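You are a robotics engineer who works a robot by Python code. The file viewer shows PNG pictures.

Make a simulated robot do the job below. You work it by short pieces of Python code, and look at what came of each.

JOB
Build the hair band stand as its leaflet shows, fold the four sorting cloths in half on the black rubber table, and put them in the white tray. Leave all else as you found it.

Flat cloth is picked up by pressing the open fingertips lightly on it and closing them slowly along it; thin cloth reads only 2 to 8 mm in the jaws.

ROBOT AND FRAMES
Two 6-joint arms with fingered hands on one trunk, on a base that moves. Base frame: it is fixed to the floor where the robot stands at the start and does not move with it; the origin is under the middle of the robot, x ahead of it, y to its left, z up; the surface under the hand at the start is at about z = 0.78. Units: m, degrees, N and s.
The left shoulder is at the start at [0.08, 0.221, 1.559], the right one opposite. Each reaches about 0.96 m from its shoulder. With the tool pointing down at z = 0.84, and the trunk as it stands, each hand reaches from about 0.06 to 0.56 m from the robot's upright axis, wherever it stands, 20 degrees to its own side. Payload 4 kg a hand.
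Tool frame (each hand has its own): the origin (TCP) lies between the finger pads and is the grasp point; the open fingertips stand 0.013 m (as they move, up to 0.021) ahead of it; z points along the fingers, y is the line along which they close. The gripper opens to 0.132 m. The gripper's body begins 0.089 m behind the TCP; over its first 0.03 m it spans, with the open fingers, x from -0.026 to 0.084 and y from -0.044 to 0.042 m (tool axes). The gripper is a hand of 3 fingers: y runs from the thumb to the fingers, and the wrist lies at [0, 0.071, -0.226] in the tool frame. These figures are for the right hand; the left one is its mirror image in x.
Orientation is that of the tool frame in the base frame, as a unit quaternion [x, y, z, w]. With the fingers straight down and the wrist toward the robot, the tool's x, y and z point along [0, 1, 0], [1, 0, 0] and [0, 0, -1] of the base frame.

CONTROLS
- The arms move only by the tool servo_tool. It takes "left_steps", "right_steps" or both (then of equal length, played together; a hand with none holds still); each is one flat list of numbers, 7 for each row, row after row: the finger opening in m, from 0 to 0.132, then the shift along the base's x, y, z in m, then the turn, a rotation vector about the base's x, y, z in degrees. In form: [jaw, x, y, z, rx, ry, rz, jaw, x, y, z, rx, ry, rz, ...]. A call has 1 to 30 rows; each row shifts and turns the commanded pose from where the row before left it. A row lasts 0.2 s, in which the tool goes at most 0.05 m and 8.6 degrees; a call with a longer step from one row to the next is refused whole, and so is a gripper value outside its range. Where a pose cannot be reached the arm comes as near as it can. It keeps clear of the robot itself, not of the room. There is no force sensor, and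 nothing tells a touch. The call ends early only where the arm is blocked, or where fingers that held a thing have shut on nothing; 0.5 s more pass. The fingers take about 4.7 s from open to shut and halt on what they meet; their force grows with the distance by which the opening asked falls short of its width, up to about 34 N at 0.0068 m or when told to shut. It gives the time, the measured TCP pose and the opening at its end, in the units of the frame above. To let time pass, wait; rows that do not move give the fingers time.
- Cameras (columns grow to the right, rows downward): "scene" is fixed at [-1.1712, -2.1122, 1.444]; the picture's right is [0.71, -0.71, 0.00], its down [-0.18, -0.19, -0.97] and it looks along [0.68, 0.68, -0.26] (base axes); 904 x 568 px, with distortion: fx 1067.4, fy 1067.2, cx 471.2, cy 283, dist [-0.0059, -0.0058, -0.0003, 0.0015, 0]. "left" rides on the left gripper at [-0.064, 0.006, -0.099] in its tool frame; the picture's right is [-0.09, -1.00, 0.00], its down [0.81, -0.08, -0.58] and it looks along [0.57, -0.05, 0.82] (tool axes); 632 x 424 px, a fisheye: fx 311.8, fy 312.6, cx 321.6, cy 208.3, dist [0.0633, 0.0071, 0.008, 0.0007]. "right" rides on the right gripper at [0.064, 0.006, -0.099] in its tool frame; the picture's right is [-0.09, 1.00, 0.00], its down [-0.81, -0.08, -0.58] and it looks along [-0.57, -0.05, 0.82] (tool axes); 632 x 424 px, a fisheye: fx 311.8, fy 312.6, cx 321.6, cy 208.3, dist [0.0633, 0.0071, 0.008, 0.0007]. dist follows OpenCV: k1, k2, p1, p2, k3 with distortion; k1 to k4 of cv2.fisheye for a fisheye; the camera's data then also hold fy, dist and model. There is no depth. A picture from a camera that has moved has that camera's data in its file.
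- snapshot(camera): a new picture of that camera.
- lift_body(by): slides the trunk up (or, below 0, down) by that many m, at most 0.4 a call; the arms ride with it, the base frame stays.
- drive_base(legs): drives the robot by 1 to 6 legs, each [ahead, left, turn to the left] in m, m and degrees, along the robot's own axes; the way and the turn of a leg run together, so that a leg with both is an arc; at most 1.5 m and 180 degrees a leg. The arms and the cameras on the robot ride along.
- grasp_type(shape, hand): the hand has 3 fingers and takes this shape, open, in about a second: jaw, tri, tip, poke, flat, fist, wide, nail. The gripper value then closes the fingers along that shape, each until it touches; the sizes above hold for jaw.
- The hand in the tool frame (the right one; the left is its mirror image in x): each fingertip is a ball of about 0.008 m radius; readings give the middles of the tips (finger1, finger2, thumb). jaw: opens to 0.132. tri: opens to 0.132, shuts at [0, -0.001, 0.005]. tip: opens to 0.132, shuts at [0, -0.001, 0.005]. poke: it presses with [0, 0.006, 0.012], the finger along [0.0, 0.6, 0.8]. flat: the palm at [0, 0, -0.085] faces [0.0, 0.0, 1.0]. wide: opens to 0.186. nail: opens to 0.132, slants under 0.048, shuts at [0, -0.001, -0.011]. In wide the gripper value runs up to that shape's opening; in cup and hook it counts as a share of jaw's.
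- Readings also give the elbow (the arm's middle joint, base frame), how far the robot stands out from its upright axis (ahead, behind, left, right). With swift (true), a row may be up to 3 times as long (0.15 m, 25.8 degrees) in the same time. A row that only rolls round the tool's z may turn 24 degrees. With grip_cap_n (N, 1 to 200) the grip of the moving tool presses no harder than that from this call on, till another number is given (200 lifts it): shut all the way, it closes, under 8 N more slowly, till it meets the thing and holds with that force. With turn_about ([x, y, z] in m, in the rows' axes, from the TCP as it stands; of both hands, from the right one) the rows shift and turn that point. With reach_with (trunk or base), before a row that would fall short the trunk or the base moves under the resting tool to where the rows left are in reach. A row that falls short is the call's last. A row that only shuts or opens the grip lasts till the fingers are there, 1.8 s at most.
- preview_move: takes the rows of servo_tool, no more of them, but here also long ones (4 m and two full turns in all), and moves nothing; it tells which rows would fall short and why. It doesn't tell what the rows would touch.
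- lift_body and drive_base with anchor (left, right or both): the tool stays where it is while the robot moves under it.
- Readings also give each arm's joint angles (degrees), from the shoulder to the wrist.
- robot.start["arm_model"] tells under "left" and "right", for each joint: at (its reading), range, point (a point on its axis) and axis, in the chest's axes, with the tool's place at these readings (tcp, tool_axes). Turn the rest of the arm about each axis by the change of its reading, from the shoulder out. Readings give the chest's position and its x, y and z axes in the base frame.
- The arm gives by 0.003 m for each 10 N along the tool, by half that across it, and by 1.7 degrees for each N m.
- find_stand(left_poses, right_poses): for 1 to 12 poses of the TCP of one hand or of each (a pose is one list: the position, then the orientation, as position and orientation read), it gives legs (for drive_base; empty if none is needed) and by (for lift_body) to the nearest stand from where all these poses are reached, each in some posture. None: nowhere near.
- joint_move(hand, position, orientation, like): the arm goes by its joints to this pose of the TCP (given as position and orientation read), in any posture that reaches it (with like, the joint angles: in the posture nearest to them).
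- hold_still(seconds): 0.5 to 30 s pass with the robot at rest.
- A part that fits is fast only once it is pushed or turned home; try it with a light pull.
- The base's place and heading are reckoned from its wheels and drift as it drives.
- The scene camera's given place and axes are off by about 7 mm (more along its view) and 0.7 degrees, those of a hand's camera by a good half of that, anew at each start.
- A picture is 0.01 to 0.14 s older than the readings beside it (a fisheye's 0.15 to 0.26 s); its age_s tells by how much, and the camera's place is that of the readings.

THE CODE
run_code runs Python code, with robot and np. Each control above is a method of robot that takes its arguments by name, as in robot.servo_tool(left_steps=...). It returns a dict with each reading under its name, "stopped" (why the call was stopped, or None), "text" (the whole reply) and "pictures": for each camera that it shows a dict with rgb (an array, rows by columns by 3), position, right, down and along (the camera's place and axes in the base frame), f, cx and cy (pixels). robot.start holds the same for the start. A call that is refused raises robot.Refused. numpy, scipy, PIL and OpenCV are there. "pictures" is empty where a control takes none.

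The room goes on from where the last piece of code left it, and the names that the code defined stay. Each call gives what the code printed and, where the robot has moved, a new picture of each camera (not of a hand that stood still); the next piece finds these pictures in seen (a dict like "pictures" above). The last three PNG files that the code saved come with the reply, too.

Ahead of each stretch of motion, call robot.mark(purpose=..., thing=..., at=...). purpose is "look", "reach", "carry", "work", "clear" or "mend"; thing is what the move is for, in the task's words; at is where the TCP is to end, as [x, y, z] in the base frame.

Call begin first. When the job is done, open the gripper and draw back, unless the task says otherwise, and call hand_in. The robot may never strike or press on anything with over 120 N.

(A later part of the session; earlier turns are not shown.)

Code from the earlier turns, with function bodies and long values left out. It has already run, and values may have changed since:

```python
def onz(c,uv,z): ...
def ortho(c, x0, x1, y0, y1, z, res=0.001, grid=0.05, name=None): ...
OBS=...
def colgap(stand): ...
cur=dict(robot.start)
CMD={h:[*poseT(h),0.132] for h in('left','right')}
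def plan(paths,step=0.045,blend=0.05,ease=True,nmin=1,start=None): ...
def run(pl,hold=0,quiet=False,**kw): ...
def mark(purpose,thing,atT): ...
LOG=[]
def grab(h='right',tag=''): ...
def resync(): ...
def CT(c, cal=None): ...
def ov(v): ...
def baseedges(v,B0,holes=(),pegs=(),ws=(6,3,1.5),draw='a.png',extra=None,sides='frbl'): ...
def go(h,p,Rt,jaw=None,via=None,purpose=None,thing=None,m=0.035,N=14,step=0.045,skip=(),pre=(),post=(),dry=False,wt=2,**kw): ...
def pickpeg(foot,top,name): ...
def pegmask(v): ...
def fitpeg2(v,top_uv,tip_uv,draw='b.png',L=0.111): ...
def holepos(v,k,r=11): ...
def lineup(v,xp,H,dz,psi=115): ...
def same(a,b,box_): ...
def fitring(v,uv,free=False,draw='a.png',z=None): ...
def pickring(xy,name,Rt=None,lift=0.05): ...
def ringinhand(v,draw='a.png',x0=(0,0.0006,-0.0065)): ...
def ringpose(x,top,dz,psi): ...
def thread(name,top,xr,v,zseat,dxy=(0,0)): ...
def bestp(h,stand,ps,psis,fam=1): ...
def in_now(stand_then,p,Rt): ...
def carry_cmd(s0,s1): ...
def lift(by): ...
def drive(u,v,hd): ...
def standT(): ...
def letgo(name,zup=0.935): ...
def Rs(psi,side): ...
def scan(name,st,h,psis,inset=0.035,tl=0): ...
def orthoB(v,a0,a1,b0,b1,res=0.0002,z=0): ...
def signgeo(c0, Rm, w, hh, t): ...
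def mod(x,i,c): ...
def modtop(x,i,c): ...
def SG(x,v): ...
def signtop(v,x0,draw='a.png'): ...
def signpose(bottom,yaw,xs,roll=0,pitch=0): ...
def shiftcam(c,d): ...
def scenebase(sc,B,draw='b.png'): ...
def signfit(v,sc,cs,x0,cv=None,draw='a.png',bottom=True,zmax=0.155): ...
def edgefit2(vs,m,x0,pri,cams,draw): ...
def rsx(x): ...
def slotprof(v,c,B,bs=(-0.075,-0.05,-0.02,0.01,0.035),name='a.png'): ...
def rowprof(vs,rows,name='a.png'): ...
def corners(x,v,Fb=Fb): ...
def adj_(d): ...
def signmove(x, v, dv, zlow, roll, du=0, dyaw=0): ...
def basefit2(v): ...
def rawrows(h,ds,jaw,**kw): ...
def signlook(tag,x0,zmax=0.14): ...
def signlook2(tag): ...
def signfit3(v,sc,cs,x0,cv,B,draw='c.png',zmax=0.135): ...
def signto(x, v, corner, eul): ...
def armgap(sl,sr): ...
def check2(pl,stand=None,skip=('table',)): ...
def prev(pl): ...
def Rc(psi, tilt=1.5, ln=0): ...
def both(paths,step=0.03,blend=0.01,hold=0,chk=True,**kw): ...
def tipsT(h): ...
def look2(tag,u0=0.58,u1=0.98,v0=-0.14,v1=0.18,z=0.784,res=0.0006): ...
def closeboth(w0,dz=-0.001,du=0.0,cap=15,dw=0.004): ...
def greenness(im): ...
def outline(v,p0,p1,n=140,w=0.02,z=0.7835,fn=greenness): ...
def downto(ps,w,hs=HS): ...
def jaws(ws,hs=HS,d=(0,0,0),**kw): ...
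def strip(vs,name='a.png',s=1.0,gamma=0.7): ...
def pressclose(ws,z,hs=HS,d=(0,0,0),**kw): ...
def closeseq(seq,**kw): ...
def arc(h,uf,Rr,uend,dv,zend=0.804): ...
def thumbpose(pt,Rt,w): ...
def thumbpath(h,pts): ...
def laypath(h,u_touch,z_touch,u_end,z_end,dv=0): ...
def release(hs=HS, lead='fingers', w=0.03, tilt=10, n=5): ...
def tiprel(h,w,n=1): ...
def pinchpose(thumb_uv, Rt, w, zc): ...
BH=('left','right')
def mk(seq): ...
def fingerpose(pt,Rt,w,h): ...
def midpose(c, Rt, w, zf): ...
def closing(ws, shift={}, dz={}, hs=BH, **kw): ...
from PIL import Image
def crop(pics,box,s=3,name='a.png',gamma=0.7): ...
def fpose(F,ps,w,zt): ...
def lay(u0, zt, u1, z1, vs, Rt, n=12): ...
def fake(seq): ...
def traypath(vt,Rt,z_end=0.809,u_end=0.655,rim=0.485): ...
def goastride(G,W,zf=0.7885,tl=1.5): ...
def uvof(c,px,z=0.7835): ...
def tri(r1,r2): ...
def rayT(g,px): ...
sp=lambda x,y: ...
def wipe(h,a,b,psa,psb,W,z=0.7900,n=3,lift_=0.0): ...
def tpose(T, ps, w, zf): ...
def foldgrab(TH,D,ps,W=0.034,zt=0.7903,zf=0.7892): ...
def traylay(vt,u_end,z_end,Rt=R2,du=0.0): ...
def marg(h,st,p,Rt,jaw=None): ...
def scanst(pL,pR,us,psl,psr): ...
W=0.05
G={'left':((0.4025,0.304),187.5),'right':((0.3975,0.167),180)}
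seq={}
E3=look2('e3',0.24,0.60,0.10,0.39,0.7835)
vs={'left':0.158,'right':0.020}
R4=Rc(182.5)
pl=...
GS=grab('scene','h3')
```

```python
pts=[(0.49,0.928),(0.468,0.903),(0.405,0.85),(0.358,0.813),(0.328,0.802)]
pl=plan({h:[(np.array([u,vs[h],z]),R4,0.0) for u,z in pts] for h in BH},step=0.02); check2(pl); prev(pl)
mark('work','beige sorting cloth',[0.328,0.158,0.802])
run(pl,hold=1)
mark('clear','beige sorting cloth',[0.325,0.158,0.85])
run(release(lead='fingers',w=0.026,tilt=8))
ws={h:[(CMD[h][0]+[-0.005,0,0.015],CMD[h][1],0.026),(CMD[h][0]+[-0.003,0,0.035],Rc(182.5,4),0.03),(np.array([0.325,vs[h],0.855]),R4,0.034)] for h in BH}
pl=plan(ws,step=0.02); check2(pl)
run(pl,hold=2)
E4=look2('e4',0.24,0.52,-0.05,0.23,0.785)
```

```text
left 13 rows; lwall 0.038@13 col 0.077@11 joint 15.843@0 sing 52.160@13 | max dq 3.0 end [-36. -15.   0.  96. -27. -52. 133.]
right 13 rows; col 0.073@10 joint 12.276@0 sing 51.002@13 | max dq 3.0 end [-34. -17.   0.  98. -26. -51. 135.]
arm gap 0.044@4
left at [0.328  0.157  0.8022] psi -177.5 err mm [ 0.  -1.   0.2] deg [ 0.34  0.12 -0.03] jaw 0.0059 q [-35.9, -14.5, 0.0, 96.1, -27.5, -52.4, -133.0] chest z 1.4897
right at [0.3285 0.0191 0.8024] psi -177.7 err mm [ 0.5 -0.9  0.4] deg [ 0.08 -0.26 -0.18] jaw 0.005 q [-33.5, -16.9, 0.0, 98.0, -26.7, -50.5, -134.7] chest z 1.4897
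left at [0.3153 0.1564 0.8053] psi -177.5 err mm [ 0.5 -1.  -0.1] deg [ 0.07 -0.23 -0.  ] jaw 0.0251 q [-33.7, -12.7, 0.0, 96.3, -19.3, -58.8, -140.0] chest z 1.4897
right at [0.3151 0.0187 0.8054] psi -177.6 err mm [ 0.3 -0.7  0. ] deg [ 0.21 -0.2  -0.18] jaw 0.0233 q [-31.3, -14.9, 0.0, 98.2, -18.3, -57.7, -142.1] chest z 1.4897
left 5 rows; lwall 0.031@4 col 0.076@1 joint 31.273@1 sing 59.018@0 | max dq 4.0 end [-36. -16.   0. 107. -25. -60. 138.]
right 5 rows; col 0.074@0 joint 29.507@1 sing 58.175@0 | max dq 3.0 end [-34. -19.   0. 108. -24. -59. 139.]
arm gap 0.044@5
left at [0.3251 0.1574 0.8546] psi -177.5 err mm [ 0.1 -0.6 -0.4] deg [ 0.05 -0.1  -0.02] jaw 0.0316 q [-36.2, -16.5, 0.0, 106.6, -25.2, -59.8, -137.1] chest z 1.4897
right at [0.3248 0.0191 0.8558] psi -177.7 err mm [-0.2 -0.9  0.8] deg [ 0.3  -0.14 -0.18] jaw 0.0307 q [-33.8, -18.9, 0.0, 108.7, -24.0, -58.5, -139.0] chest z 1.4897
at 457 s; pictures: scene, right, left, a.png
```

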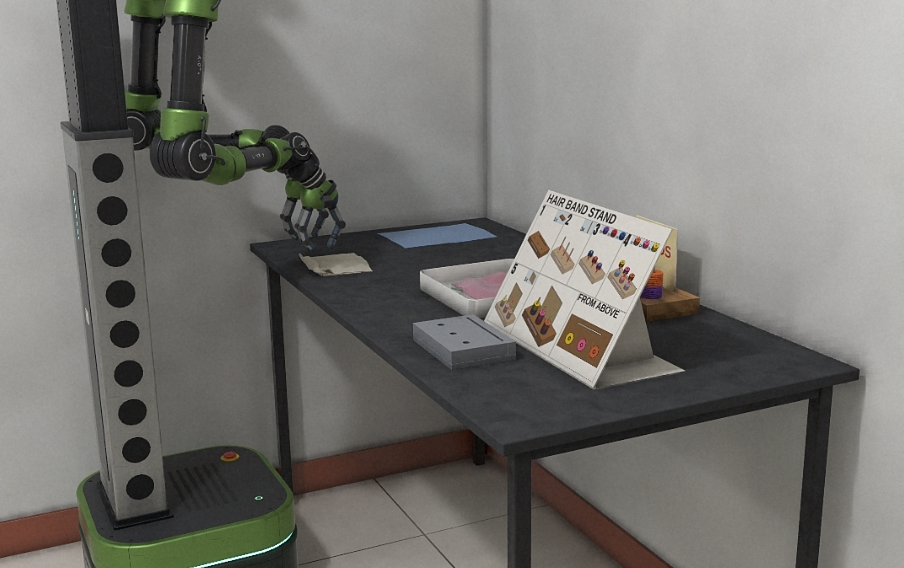

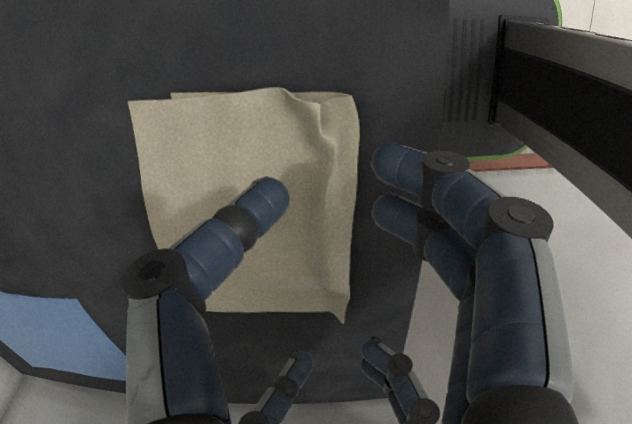

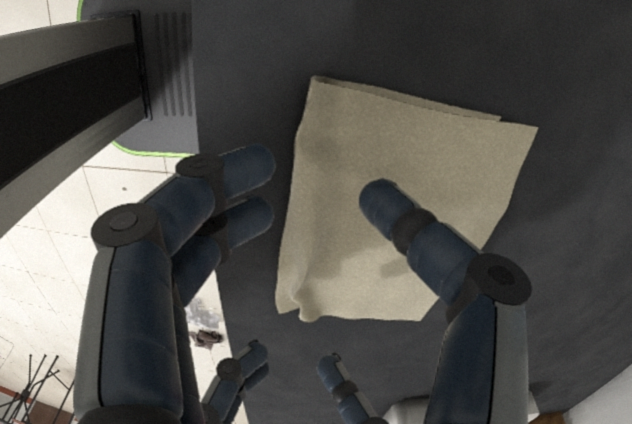

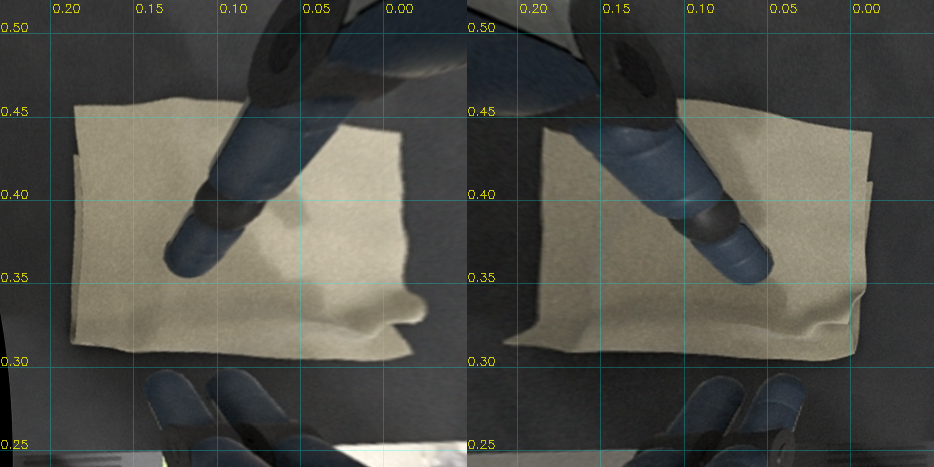

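```python
seq={}
for h,T in (('left',(0.354,0.157)),('right',(0.343,0.020))):
    a=tpose([T[0],T[1],0.7903],182.5 if h=='left' else 181,0.034,0.7892); c=CMD[h][0]
    seq[h]=[((c+a[0])/2*[1,1,0]+[0,0,0.832],a[1],0.034)]+[(a[0]+[0,0,z],a[1],0.034) for z in (0.018,0.007,0.002,0,0)]
pl=mk(seq); check2(pl)
mark('reach','beige sorting cloth',seq['left'][-1][0])
run(pl)
closing([0.029,0.025,0.021,0.017,0.0145,0.0,0.0,0.0],shift={'left':-0.2,'right':-0.3},dz={'left':-0.0005,'right':-0.0005})
E5=look2('e5',0.24,0.52,-0.05,0.23,0.785)
crop([E5[0]['rgb'],E5[1]['rgb']],(200,80,470,260),3,'b.png')
```

```text
left 6 rows; lwall 0.032@0 col 0.079@5 joint 34.420@0 sing 50.341@5 | max dq 4.0 end [-36. -15.   0.  95. -29. -50. 131.]
right 6 rows; col 0.080@0 joint 32.818@0 sing 50.280@5 | max dq 6.0 end [-36. -18.   0.  97. -30. -50. 129.]
arm gap 0.041@2
left at [0.3283 0.155  0.7956] psi -177.6 err mm [ 0.3 -0.9  1.2] deg [ 0.08 -0.17 -0.11] jaw 0.0328 q [-36.7, -14.7, 0.0, 94.9, -29.8, -50.3, -130.3] chest z 1.4897
right at [0.3168 0.0185 0.7951] psi -178.8 err mm [-0.2 -1.   0.7] deg [ 0.23 -0.14  0.24] jaw 0.0348 q [-35.7, -18.4, 0.0, 97.7, -30.3, -49.7, -129.0] chest z 1.4897
[('left', 0.0, [[0.3251, 0.1675, 0.7898], [0.3263, 0.1429, 0.7904], [0.3406, 0.1557, 0.7915]]), ('right', 0.0, [[0.3155, 0.0066, 0.7894], [0.3149, 0.0315, 0.79], [0.3299, 0.0191, 0.7918]])]
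at 462 s; pictures: scene, right, left, a.png, b.png
```

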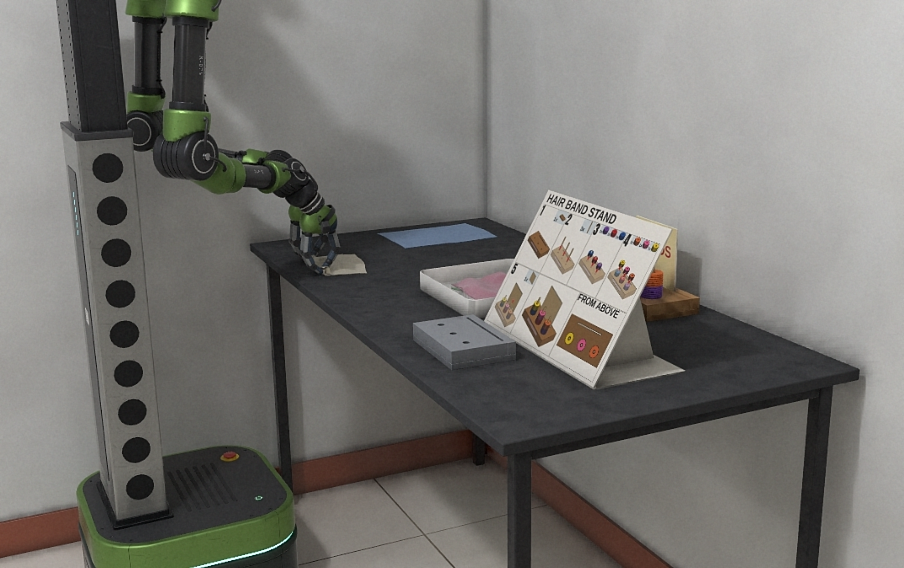

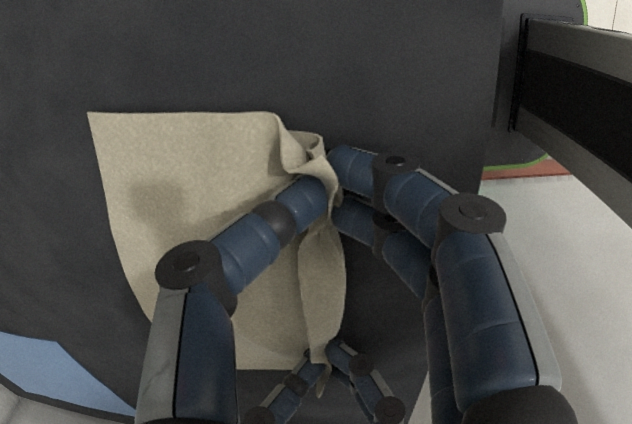

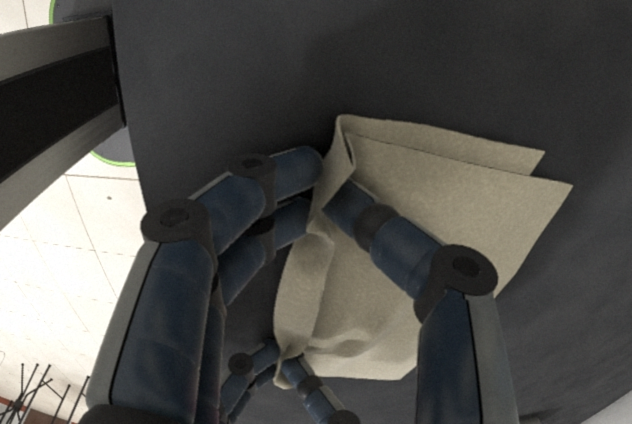

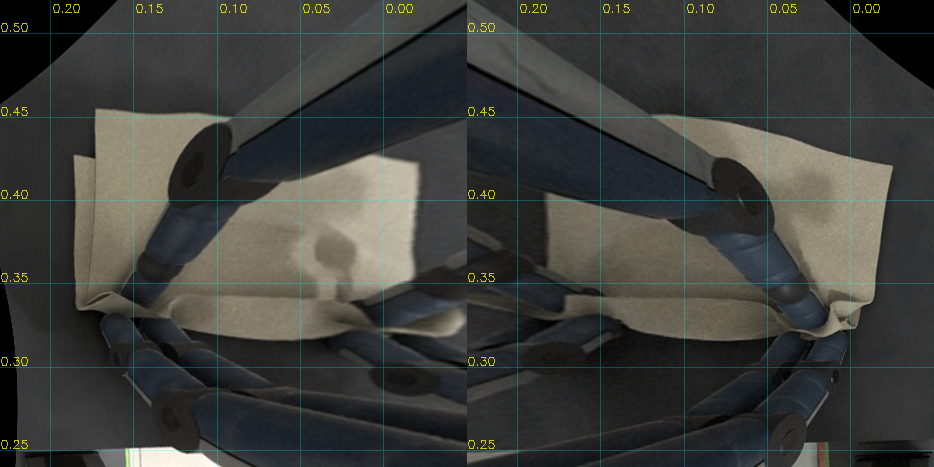

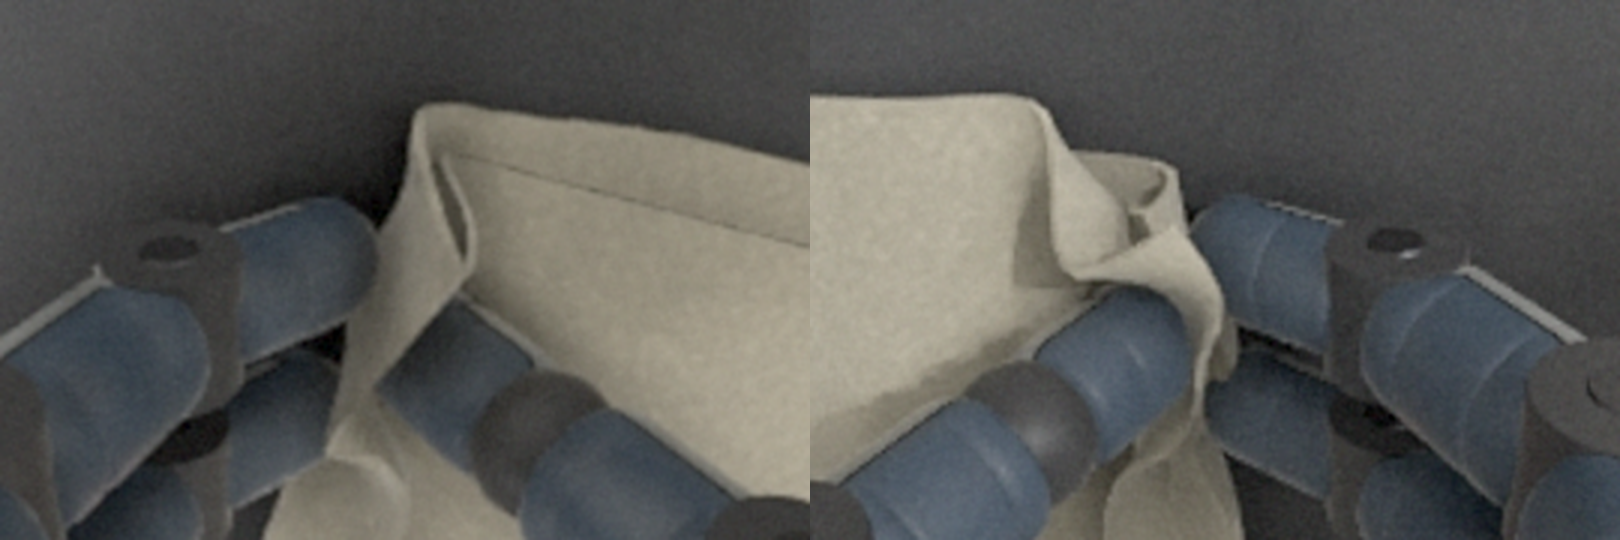

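```python
vs={'left':0.145,'right':0.008}
mark('carry','beige sorting cloth',[0.335,0.145,0.975])
pl=plan({h:[(CMD[h][0]+[0.002,0,0.03],CMD[h][1],0.0),(np.array([0.345,vs[h]+0.005,0.90]),R4,0.0),(np.array([0.33,vs[h],0.975]),R4,0.0)] for h in BH},step=0.022)
check2(pl); prev(pl)
run(pl,hold=1)
GS=grab('scene','h4')
crop([GS['rgb']],(275,160,375,280),7,'a.png',gamma=0.9)
```

```text
left 10 rows; lwall 0.038@2 col 0.078@5 joint 22.969@10 sing 50.073@0 | max dq 4.0 end [-37. -13.   0. 124. -22. -80. 145.]
right 10 rows; col 0.074@7 joint 19.297@10 sing 49.929@0 | max dq 4.0 end [-31. -18.   0. 128. -19. -77. 150.]
arm gap 0.041@1
left at [0.3301 0.1438 0.9752] psi -177.6 err mm [ 0.1 -1.2  0.2] deg [ 0.05 -0.1  -0.11] jaw 0.0 q [-37.9, -13.3, 0.0, 124.2, -22.9, -79.6, -144.5] chest z 1.4897
right at [0.3307 0.0075 0.975 ] psi -177.5 err mm [ 0.7 -0.5  0. ] deg [ 0.24 -0.23 -0.02] jaw 0.0 q [-31.0, -18.0, 0.0, 128.0, -19.3, -76.2, -149.9] chest z 1.4897
at 465 s; pictures: scene, right, left, a.png
```

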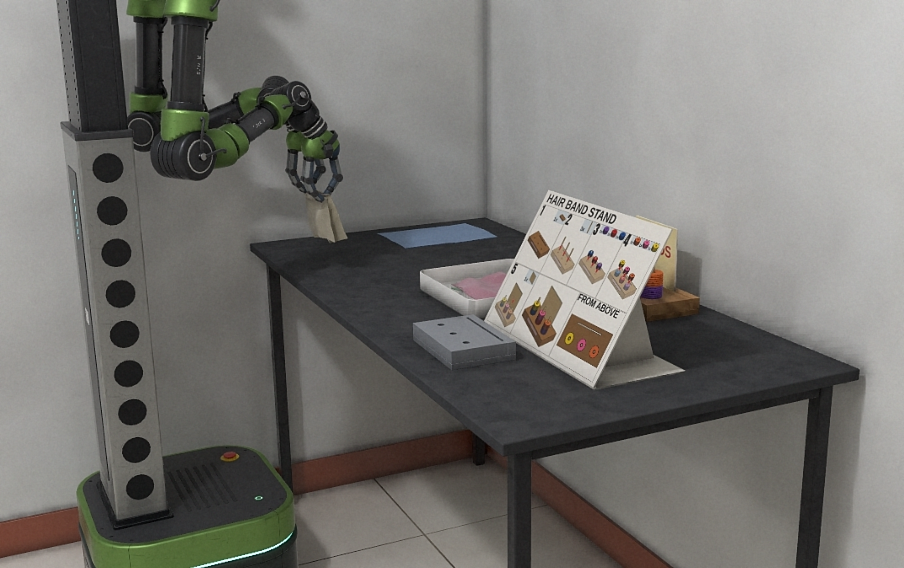

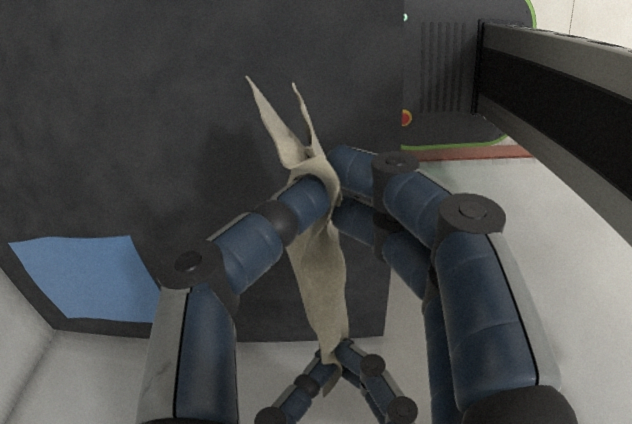

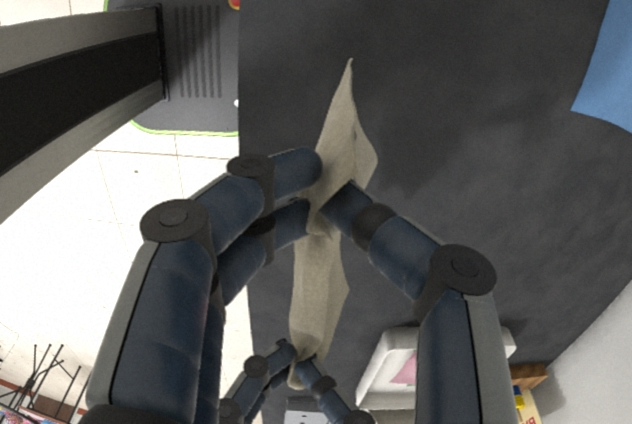

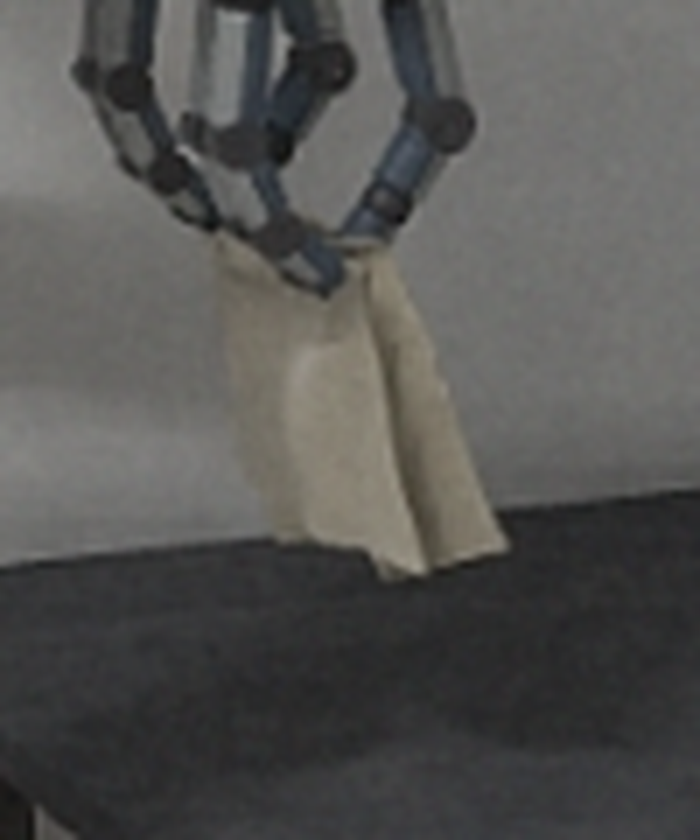

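```python
mark('carry','beige sorting cloth',[0.44,-0.26,0.975])
drive(0.072,-0.308,0); resync()
print(standT(),[np.round(CMD[h][0],4) for h in BH],[CMD[h][2] for h in BH])
B0=look2('t7',0.42,0.80,-0.56,-0.16,0.825)
```

```text
drive None [ 0.0627 -0.3084  1.4897 -0.2   ]
right at [ 0.4281 -0.3992  0.9755] psi 179.8 err mm [ 1.2 -0.8  0.5] deg [-0.06 -0.19  0.08] jaw 0.0 q [-31.0, -18.0, 0.0, 128.0, -19.3, -76.2, -149.9] chest z 1.4897
left at [ 0.4339 -0.2629  0.9751] psi 179.8 err mm [ 0.3 -1.4  0.1] deg [ 0.01 -0.1   0.08] jaw 0.0 q [-37.9, -13.3, 0.0, 124.2, -23.0, -79.5, -144.5] chest z 1.4897
(0.06267548546861972, -0.30836951448681127, 1.4897, -0.20000000000000284) [array([ 0.4339, -0.2629,  0.9751]), array([ 0.4281, -0.3992,  0.9755])] [np.float64(0.0), np.float64(0.0)]
at 468 s; pictures: scene, right, left, a.png
```

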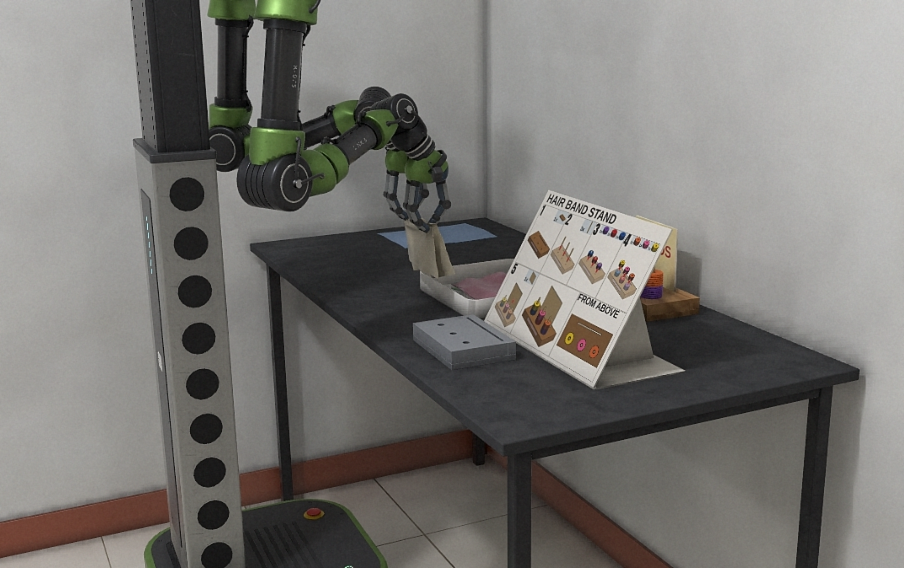

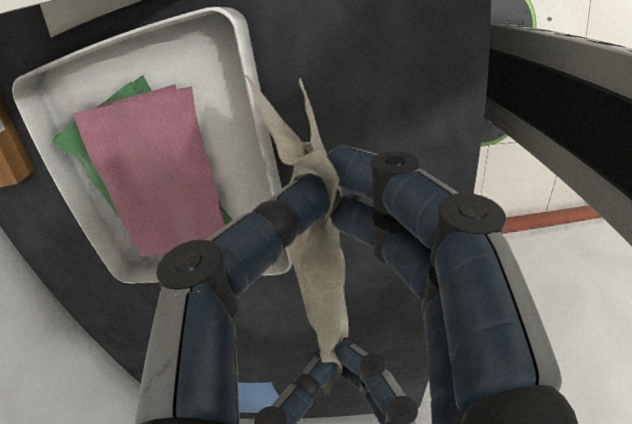

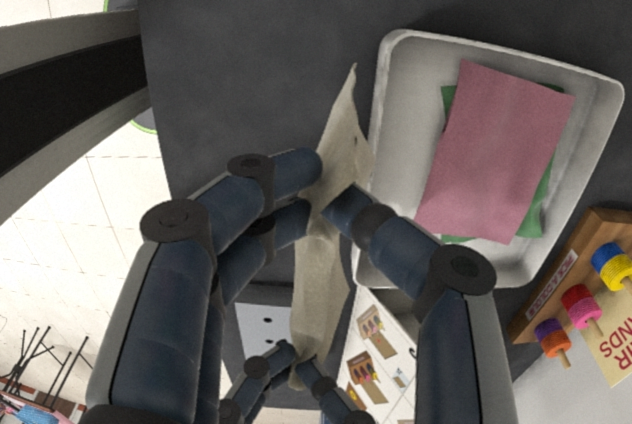

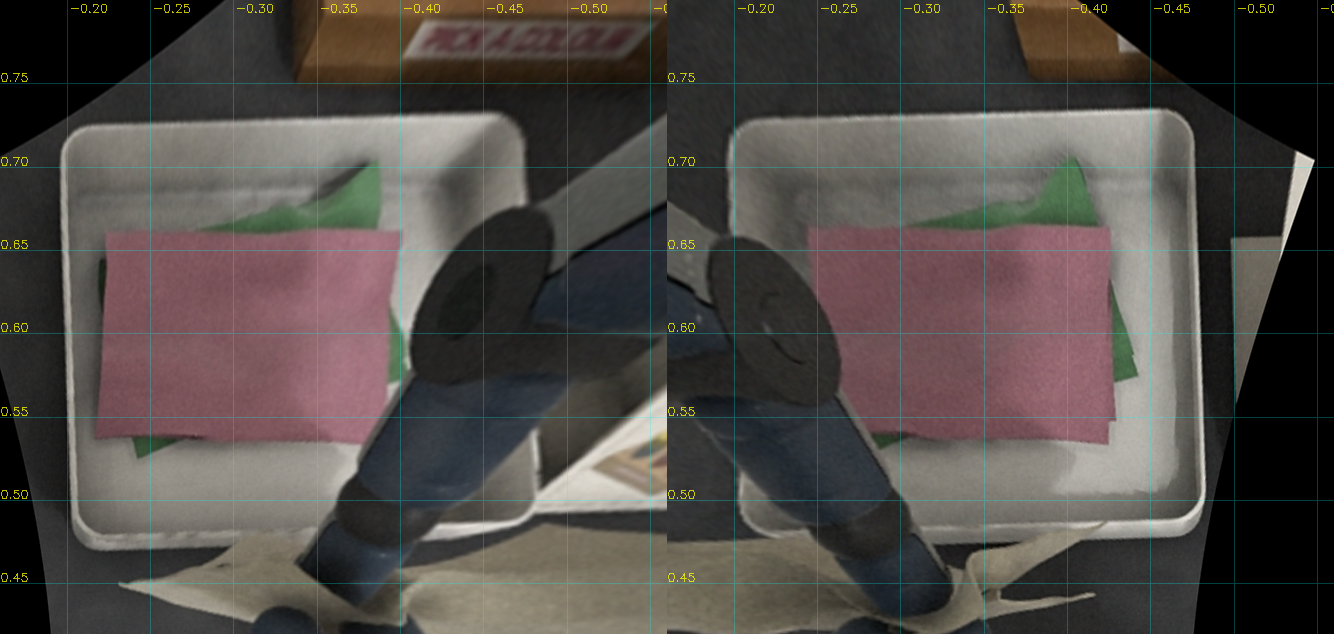

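```python
vt={'left':-0.253,'right':-0.389}; R2=Rc(180.8)
pts=[(0.412,0.945),(0.424,0.908),(0.49,0.888),(0.545,0.862),(0.60,0.835),(0.645,0.819)]
pl=plan({h:[(np.array([u,vt[h],z]),R2,0.0) for u,z in pts] for h in BH},step=0.018); check2(pl); prev(pl)
mark('carry','beige sorting cloth',[0.645,vt['left'],0.819])
run(pl,hold=2)
B1=look2('t8',0.46,0.76,-0.5,-0.19,0.798)
```

```text
left 19 rows; tray -0.022@19 col 0.077@7 joint 22.312@18 reach 0.078@19 sing 46.215@19 | max dq 5.0 end [-21.  15.   0.  66. -18. -46. 150.]
right 19 rows; leaflet 0.037@16 tray -0.022@19 col 0.072@7 joint 15.822@19 reach 0.084@19 sing 45.375@19 | max dq 5.0 end [-18.  14.   0.  68. -15. -45. 156.]
arm gap 0.042@2
left at [ 0.6457 -0.2557  0.8189] psi -179.3 err mm [ 0.7 -2.7 -0.1] deg [ 0.16  0.09 -0.13] jaw 0.0 q [-20.8, 14.8, 0.0, 66.6, -18.6, -46.3, -149.8] chest z 1.4897
right at [ 0.6453 -0.3916  0.818 ] psi -179.3 err mm [ 0.3 -2.6 -1. ] deg [ 0.16  0.09 -0.13] jaw 0.0 q [-18.0, 13.3, 0.0, 68.4, -14.9, -45.4, -155.8] chest z 1.4897
at 473 s; pictures: scene, right, left, a.png
```

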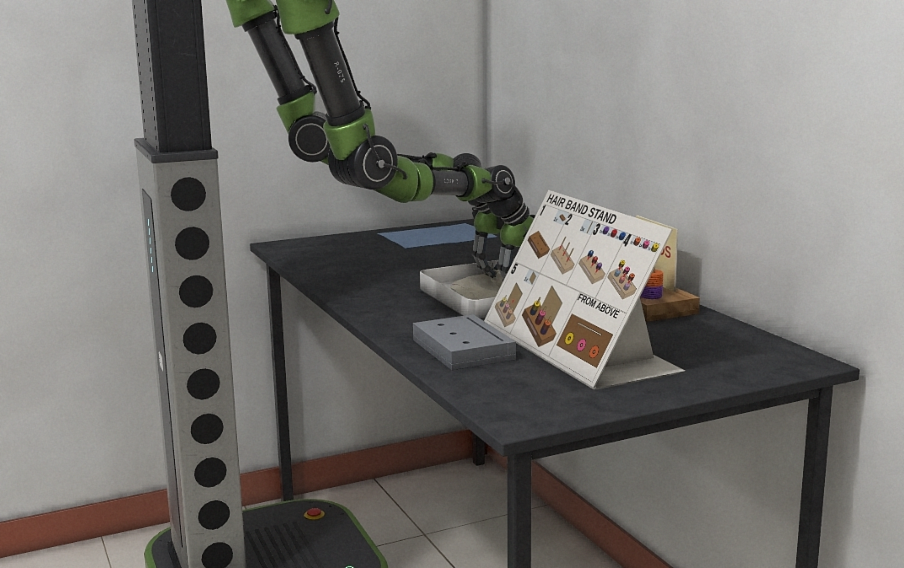

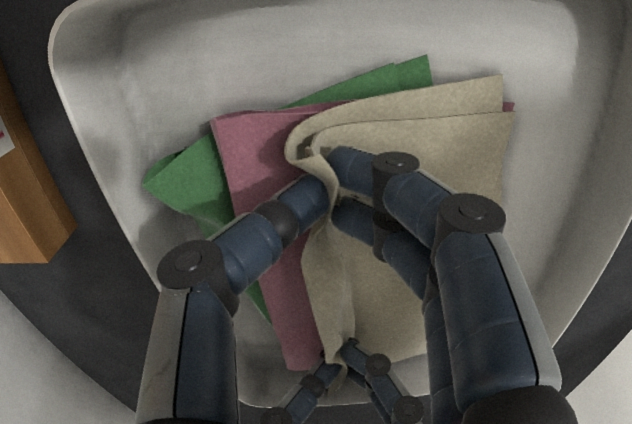

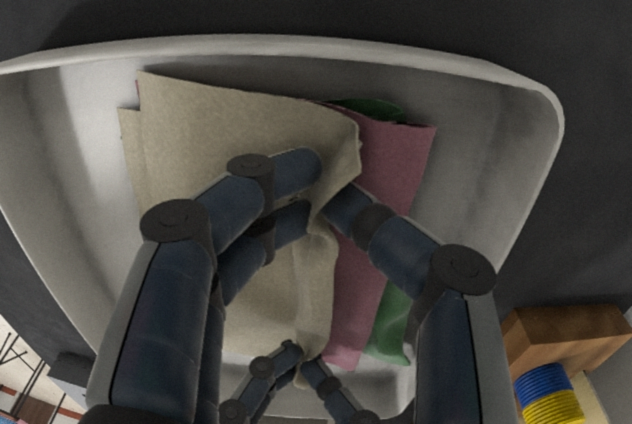

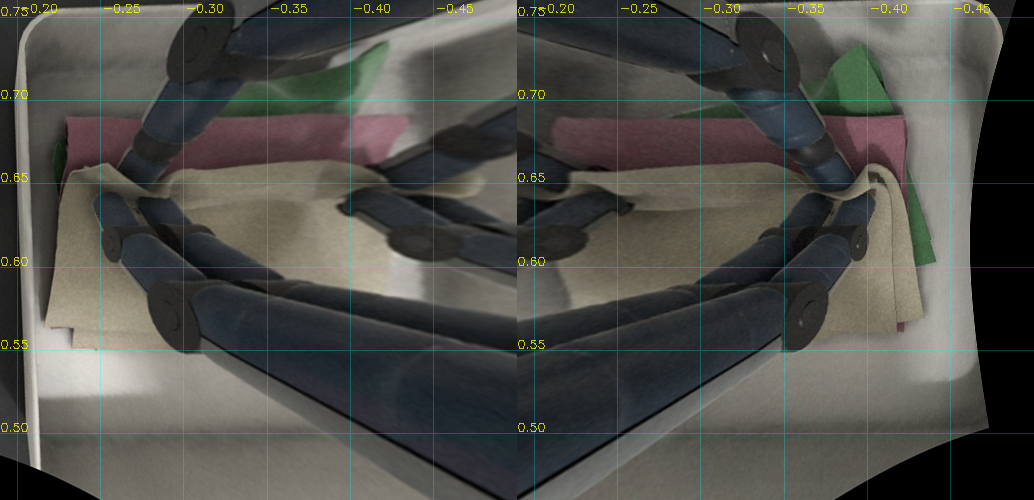

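```python
mark('clear','beige sorting cloth',[0.57,-0.253,0.93])
run(release(lead='thumb',w=0.03,tilt=8))
ws={h:[(CMD[h][0]+[0.012,0,0.014],CMD[h][1],0.03),(CMD[h][0]+[0.016,0,0.05],R2,0.034),(np.array([0.57,vt[h],0.93]),R2,0.05)] for h in BH}
pl=plan(ws,step=0.025); check2(pl)
run(pl,hold=2)
B2=look2('t9',0.46,0.76,-0.5,-0.19,0.80)
```

```text
left at [ 0.6607 -0.2552  0.8217] psi -179.3 err mm [ 0.4 -2.4 -0.2] deg [ 0.26  0.23 -0.05] jaw 0.0299 q [-21.5, 12.6, 0.0, 68.1, -25.9, -39.5, -143.7] chest z 1.4897
right at [ 0.6608 -0.3911  0.8213] psi -179.3 err mm [ 0.5 -2.3 -0.6] deg [ 0.2   0.13 -0.05] jaw 0.0298 q [-18.5, 11.1, 0.0, 70.0, -20.8, -37.9, -150.7] chest z 1.4897
left 9 rows; tray -0.021@0 joint 17.316@5 reach 0.086@0 sing 39.375@0 | max dq 7.0 end [-24.   2.   0. 101. -16. -69. 154.]
right 9 rows; leaflet 0.037@5 tray -0.021@0 base 0.097@2 joint 12.832@5 reach 0.090@0 sing 38.085@0 | max dq 7.0 end [-22.   1.   0. 102. -14. -68. 158.]
arm gap 0.042@0
left at [ 0.5704 -0.2546  0.9295] psi -179.2 err mm [ 0.4 -1.6 -0.5] deg [ 0.28 -0.14  0.02] jaw 0.0494 q [-24.6, 2.3, 0.0, 100.8, -17.0, -68.3, -153.3] chest z 1.4897
right at [ 0.57   -0.3903  0.9294] psi -179.3 err mm [-0.  -1.3 -0.6] deg [ 0.41  0.05 -0.14] jaw 0.0491 q [-21.4, 0.9, 0.0, 102.4, -13.6, -67.1, -158.0] chest z 1.4897
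at 478 s; pictures: scene, right, left, a.png
```

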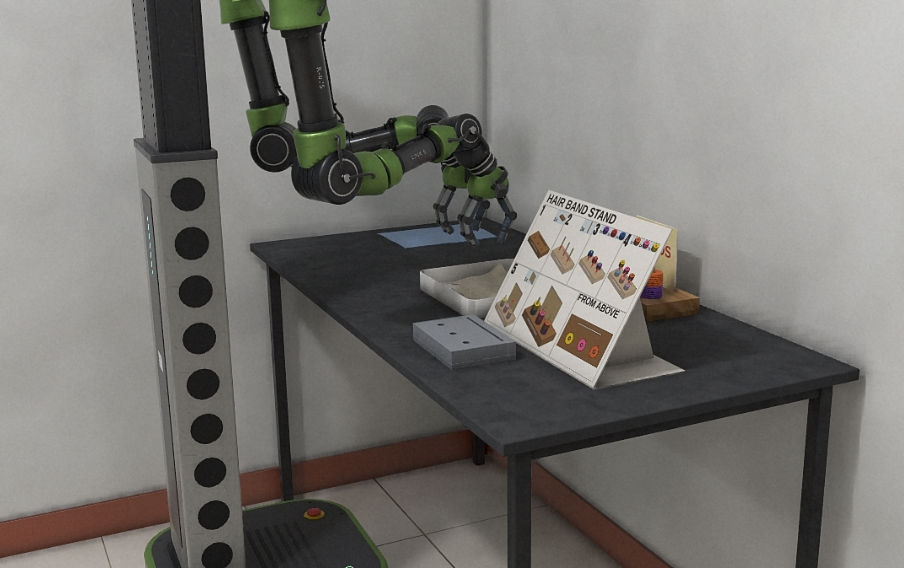

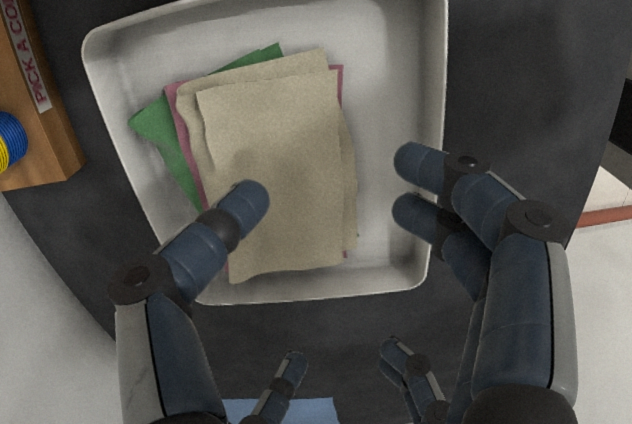

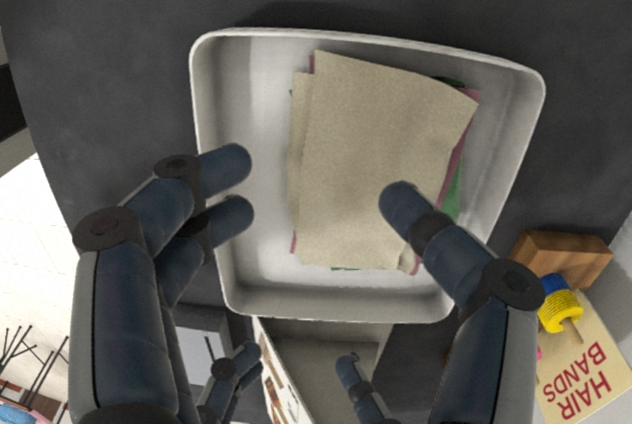

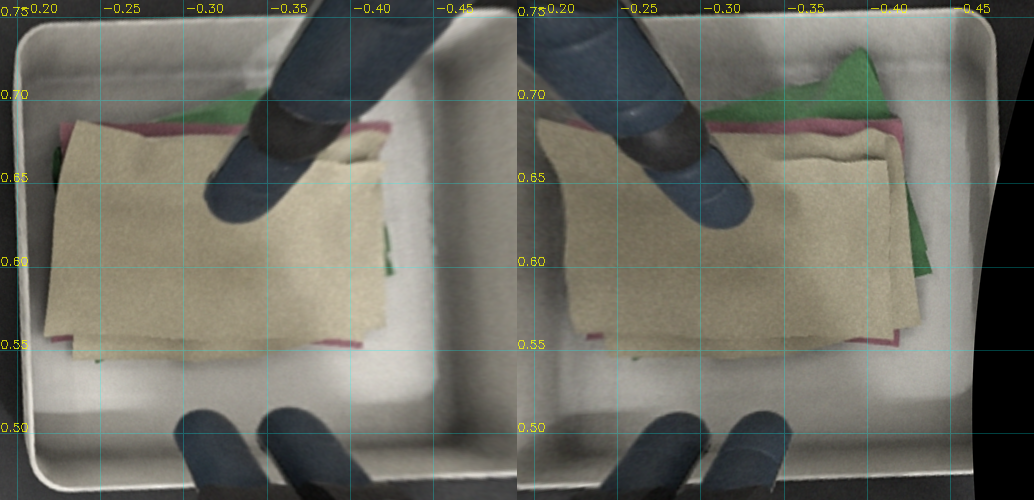

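```python
print(cur['stands out'])
g=[x for x in LOG if x.get('tag')=='h4']
print(LOG[-1].keys())
gs=GS; c=CT(gs)
print('stand at picture',gs.get('stand'))
import numpy as np
for z in (0.25,0.30,0.35):
    pts=[(79,487),(100,535),(165,558),(240,548),(285,520),(295,492),(265,460),(225,447),(170,455)]
    print(z,np.round(onz(c,pts,z)[:,:2]-[-0.0375,0.0815],3).tolist())
crop([gs['rgb']],(60,230,340,568),3,'a.png',gamma=0.6)
print('table corner',np.round(onz(c,(250,243),0.78),3),'far corner',np.round(onz(c,(487,218),0.78),3),'right near',np.round(onz(c,(505,446),0.78),3),'right far',np.round(onz(c,(859,369),0.78),3))
print('far-left foot',np.round(onz(c,[(474,464),(487,462)],0.0),3))
Image.fromarray(ortho(c,-0.45,0.4,-0.35,0.55,0.30,res=0.001,grid=0.1)).save('b.png')
```

```text
[0.58, 0.29, 0.32, 0.31]
dict_keys(['position', 'right', 'down', 'along', 'f', 'cx', 'cy', 'fy', 'dist', 'model', 'age_s', 'rgb', 'pose', 'tag', 'jaw', 'cam', 'stand'])
stand at picture (-0.038131006916125185, 0.08013022862780962, 1.4897, 2.599999999999998)
0.25 [[-0.213, 0.157], [-0.199, -0.122], [-0.085, -0.293], [0.073, -0.324], [0.2, -0.243], [0.263, -0.114], [0.247, 0.102], [0.172, 0.233], [0.028, 0.248]]
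0.3 [[-0.221, 0.047], [-0.207, -0.221], [-0.098, -0.384], [0.054, -0.414], [0.175, -0.336], [0.236, -0.212], [0.22, -0.006], [0.149, 0.12], [0.011, 0.134]]
0.35 [[-0.228, -0.063], [-0.215, -0.319], [-0.11, -0.475], [0.034, -0.503], [0.151, -0.429], [0.209, -0.311], [0.194, -0.113], [0.125, 0.006], [-0.007, 0.02]]
table corner [[0.266 0.424 0.78 ]] far corner [[0.982 0.412 0.78 ]] right near [[ 0.264 -1.071  0.78 ]] right far [[ 0.982 -1.063  0.78 ]]
far-left foot [[0.923 0.394 0.   ]
 [0.966 0.389 0.   ]]
at 478 s; pictures: a.png, b.png
```

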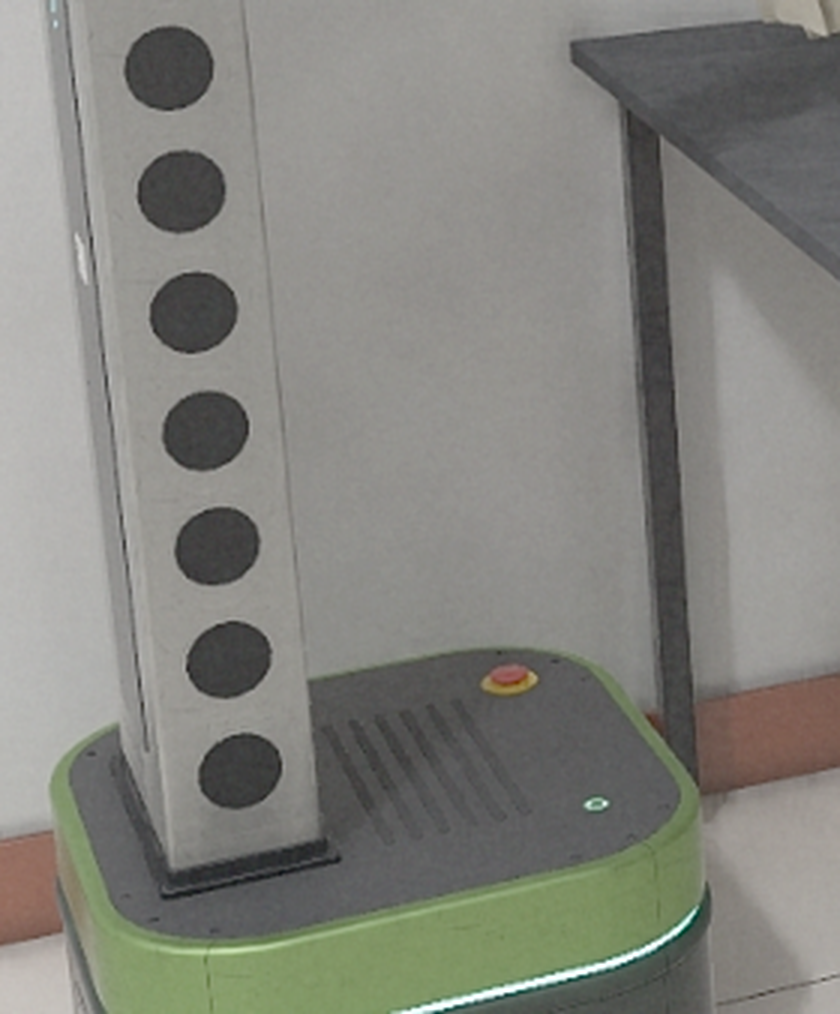

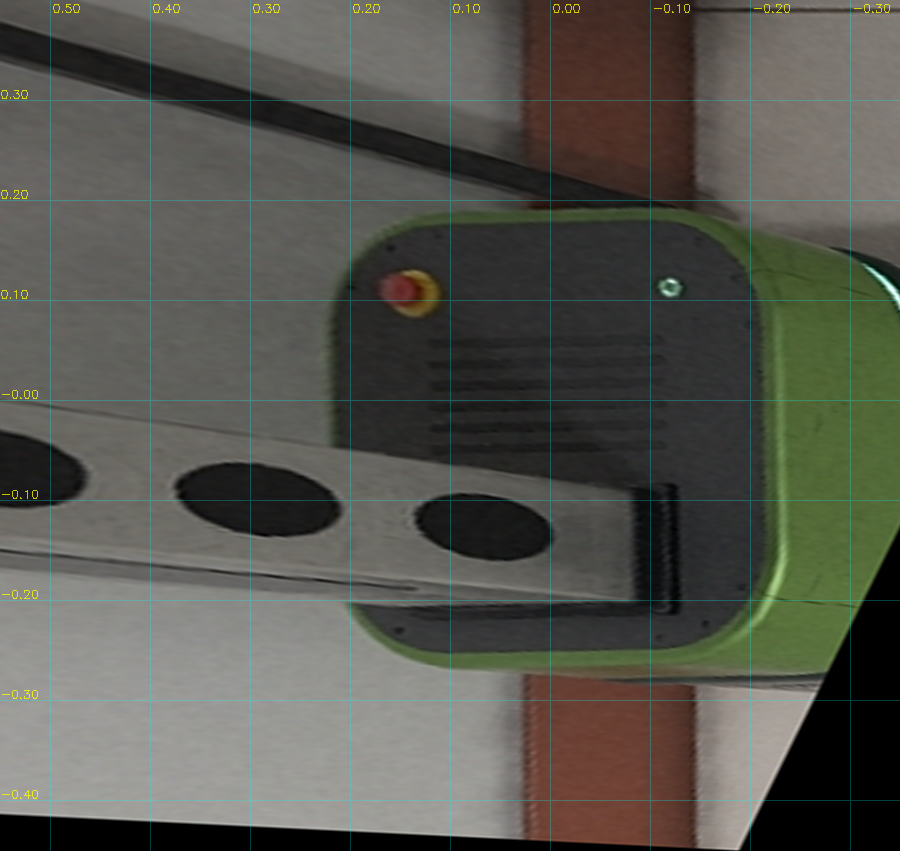

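```python
c0,R0_,hx=OBS['lwall']; OBS['lwall']=(np.array([c0[0],0.965,c0[2]]),R0_,hx)
res=[]
for u in (0.18,0.21,0.235):
  for v in (0.06,0.08,0.10):
    for z in (1.45,1.49,1.52):
      for hd in (0,6,12):
        st=(u,v,z,hd)
        if colgap(st)-0.013<0.04: continue
        for psl in (187,191):
          vals=[]
          ok=True
          for p,pl_,pr_ in [((0.725,0.342,0.795),psl,180),((0.725,0.342,0.84),psl,180),((0.75,0.30,0.90),psl,181),((0.79,0.16,0.945),183,183),((0.63,0.16,0.80),183,183),((0.62,0.15,0.975),183,183)]:
            a=marg('left',st,p,Rc(pl_)); b=marg('right',st,np.array(p)-[0,0.138,0],Rc(pr_))
            if a is None or b is None: ok=False;break
            vals.append((a[0],b[0],a[1]['lwall'],min(a[1]['col'],b[1]['col']),max(a[2]['d'],b[2]['d'])))
          if not ok: continue
          V=np.array(vals); m=V.min(0); d=V[:,4].max()
          res.append((round(min(m[0],m[1],m[2]*300,(0.705-d)*300),1),st,psl,np.round(m[:4],3).tolist(),round(d,3)))
res.sort(key=lambda r:-r[0])
for r in res[:8]: print(r)
print('z 1.49'); 
for r in [r for r in res if r[1][2]==1.49][:8]: print(r)
```

```text
(np.float64(8.0), (0.235, 0.1, 1.52, 12), 191, [8.037, 8.333, 0.035, 0.056], np.float64(0.656))
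(np.float64(7.3), (0.21, 0.1, 1.52, 12), 191, [8.213, 7.274, 0.035, 0.05], np.float64(0.667))
(np.float64(7.0), (0.235, 0.1, 1.52, 6), 191, [6.97, 9.159, 0.035, 0.064], np.float64(0.671))
(np.float64(6.9), (0.235, 0.1, 1.49, 12), 191, [6.873, 7.392, 0.035, 0.055], np.float64(0.633))
(np.float64(6.4), (0.21, 0.1, 1.49, 12), 191, [6.996, 6.395, 0.035, 0.05], np.float64(0.645))
(np.float64(6.4), (0.21, 0.1, 1.52, 6), 191, [7.115, 8.176, 0.035, 0.061], np.float64(0.684))
(np.float64(6.2), (0.18, 0.1, 1.49, 6), 191, [6.224, 6.316, 0.035, 0.07], np.float64(0.678))
(np.float64(6.2), (0.18, 0.1, 1.52, 12), 191, [8.572, 6.209, 0.035, 0.053], np.float64(0.682))
z 1.49
(np.float64(6.9), (0.235, 0.1, 1.49, 12), 191, [6.873, 7.392, 0.035, 0.055], np.float64(0.633))
(np.float64(6.4), (0.21, 0.1, 1.49, 12), 191, [6.996, 6.395, 0.035, 0.05], np.float64(0.645))
(np.float64(6.2), (0.18, 0.1, 1.49, 6), 191, [6.224, 6.316, 0.035, 0.07], np.float64(0.678))
(np.float64(6.0), (0.21, 0.1, 1.49, 6), 191, [6.013, 7.249, 0.035, 0.063], np.float64(0.662))
(np.float64(5.9), (0.235, 0.1, 1.49, 6), 191, [5.905, 8.176, 0.035, 0.064], np.float64(0.649))
(np.float64(5.4), (0.18, 0.1, 1.49, 12), 191, [7.251, 5.39, 0.035, 0.055], np.float64(0.661))
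(np.float64(4.5), (0.21, 0.1, 1.49, 0), 191, [4.504, 7.761, 0.035, 0.073], np.float64(0.679))
(np.float64(4.3), (0.235, 0.1, 1.49, 0), 191, [4.348, 8.599, 0.035, 0.071], np.float64(0.665))
at 478 s; pictures: none, as the robot has not moved
```

```python
print(colgap((0.22,0.097,1.49,7)))
mark('reach','blue sorting cloth',[0.72,0.215,0.93])
drive(0.22,0.097,7); resync()
for h in BH: CMD[h][2]=0.05
print(standT(),colgap(standT()),[np.round(CMD[h][0],4) for h in BH])
U0=look2('u0',0.55,0.99,0.10,0.47,0.7835)
```

```text
0.08122436351518267
drive stopped in leg 1: the robot was blocked (the scanner: something stands in the base's way); the commanded pose is now the measured one [0.2081 0.0843 1.4897 8.2   ]
right at [0.7192 0.0804 0.9296] psi -171.0 err mm [ 0.2 -1.6 -0.4] deg [ 0.35  0.05 -0.21] jaw 0.0491 q [-21.4, 1.0, 0.0, 102.4, -13.6, -67.2, -158.0] chest z 1.4897
left at [0.6998 0.2147 0.9297] psi -170.9 err mm [ 0.7 -1.8 -0.3] deg [ 0.3  -0.05 -0.12] jaw 0.0494 q [-24.7, 2.3, 0.0, 100.9, -17.0, -68.3, -153.3] chest z 1.4897
(0.20813794668659735, 0.0843378864349409, 1.4897, 8.2) 0.09048997937426512 [array([0.6998, 0.2147, 0.9297]), array([0.7192, 0.0804, 0.9296])]
at 485 s; pictures: scene, right, left, a.png
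```

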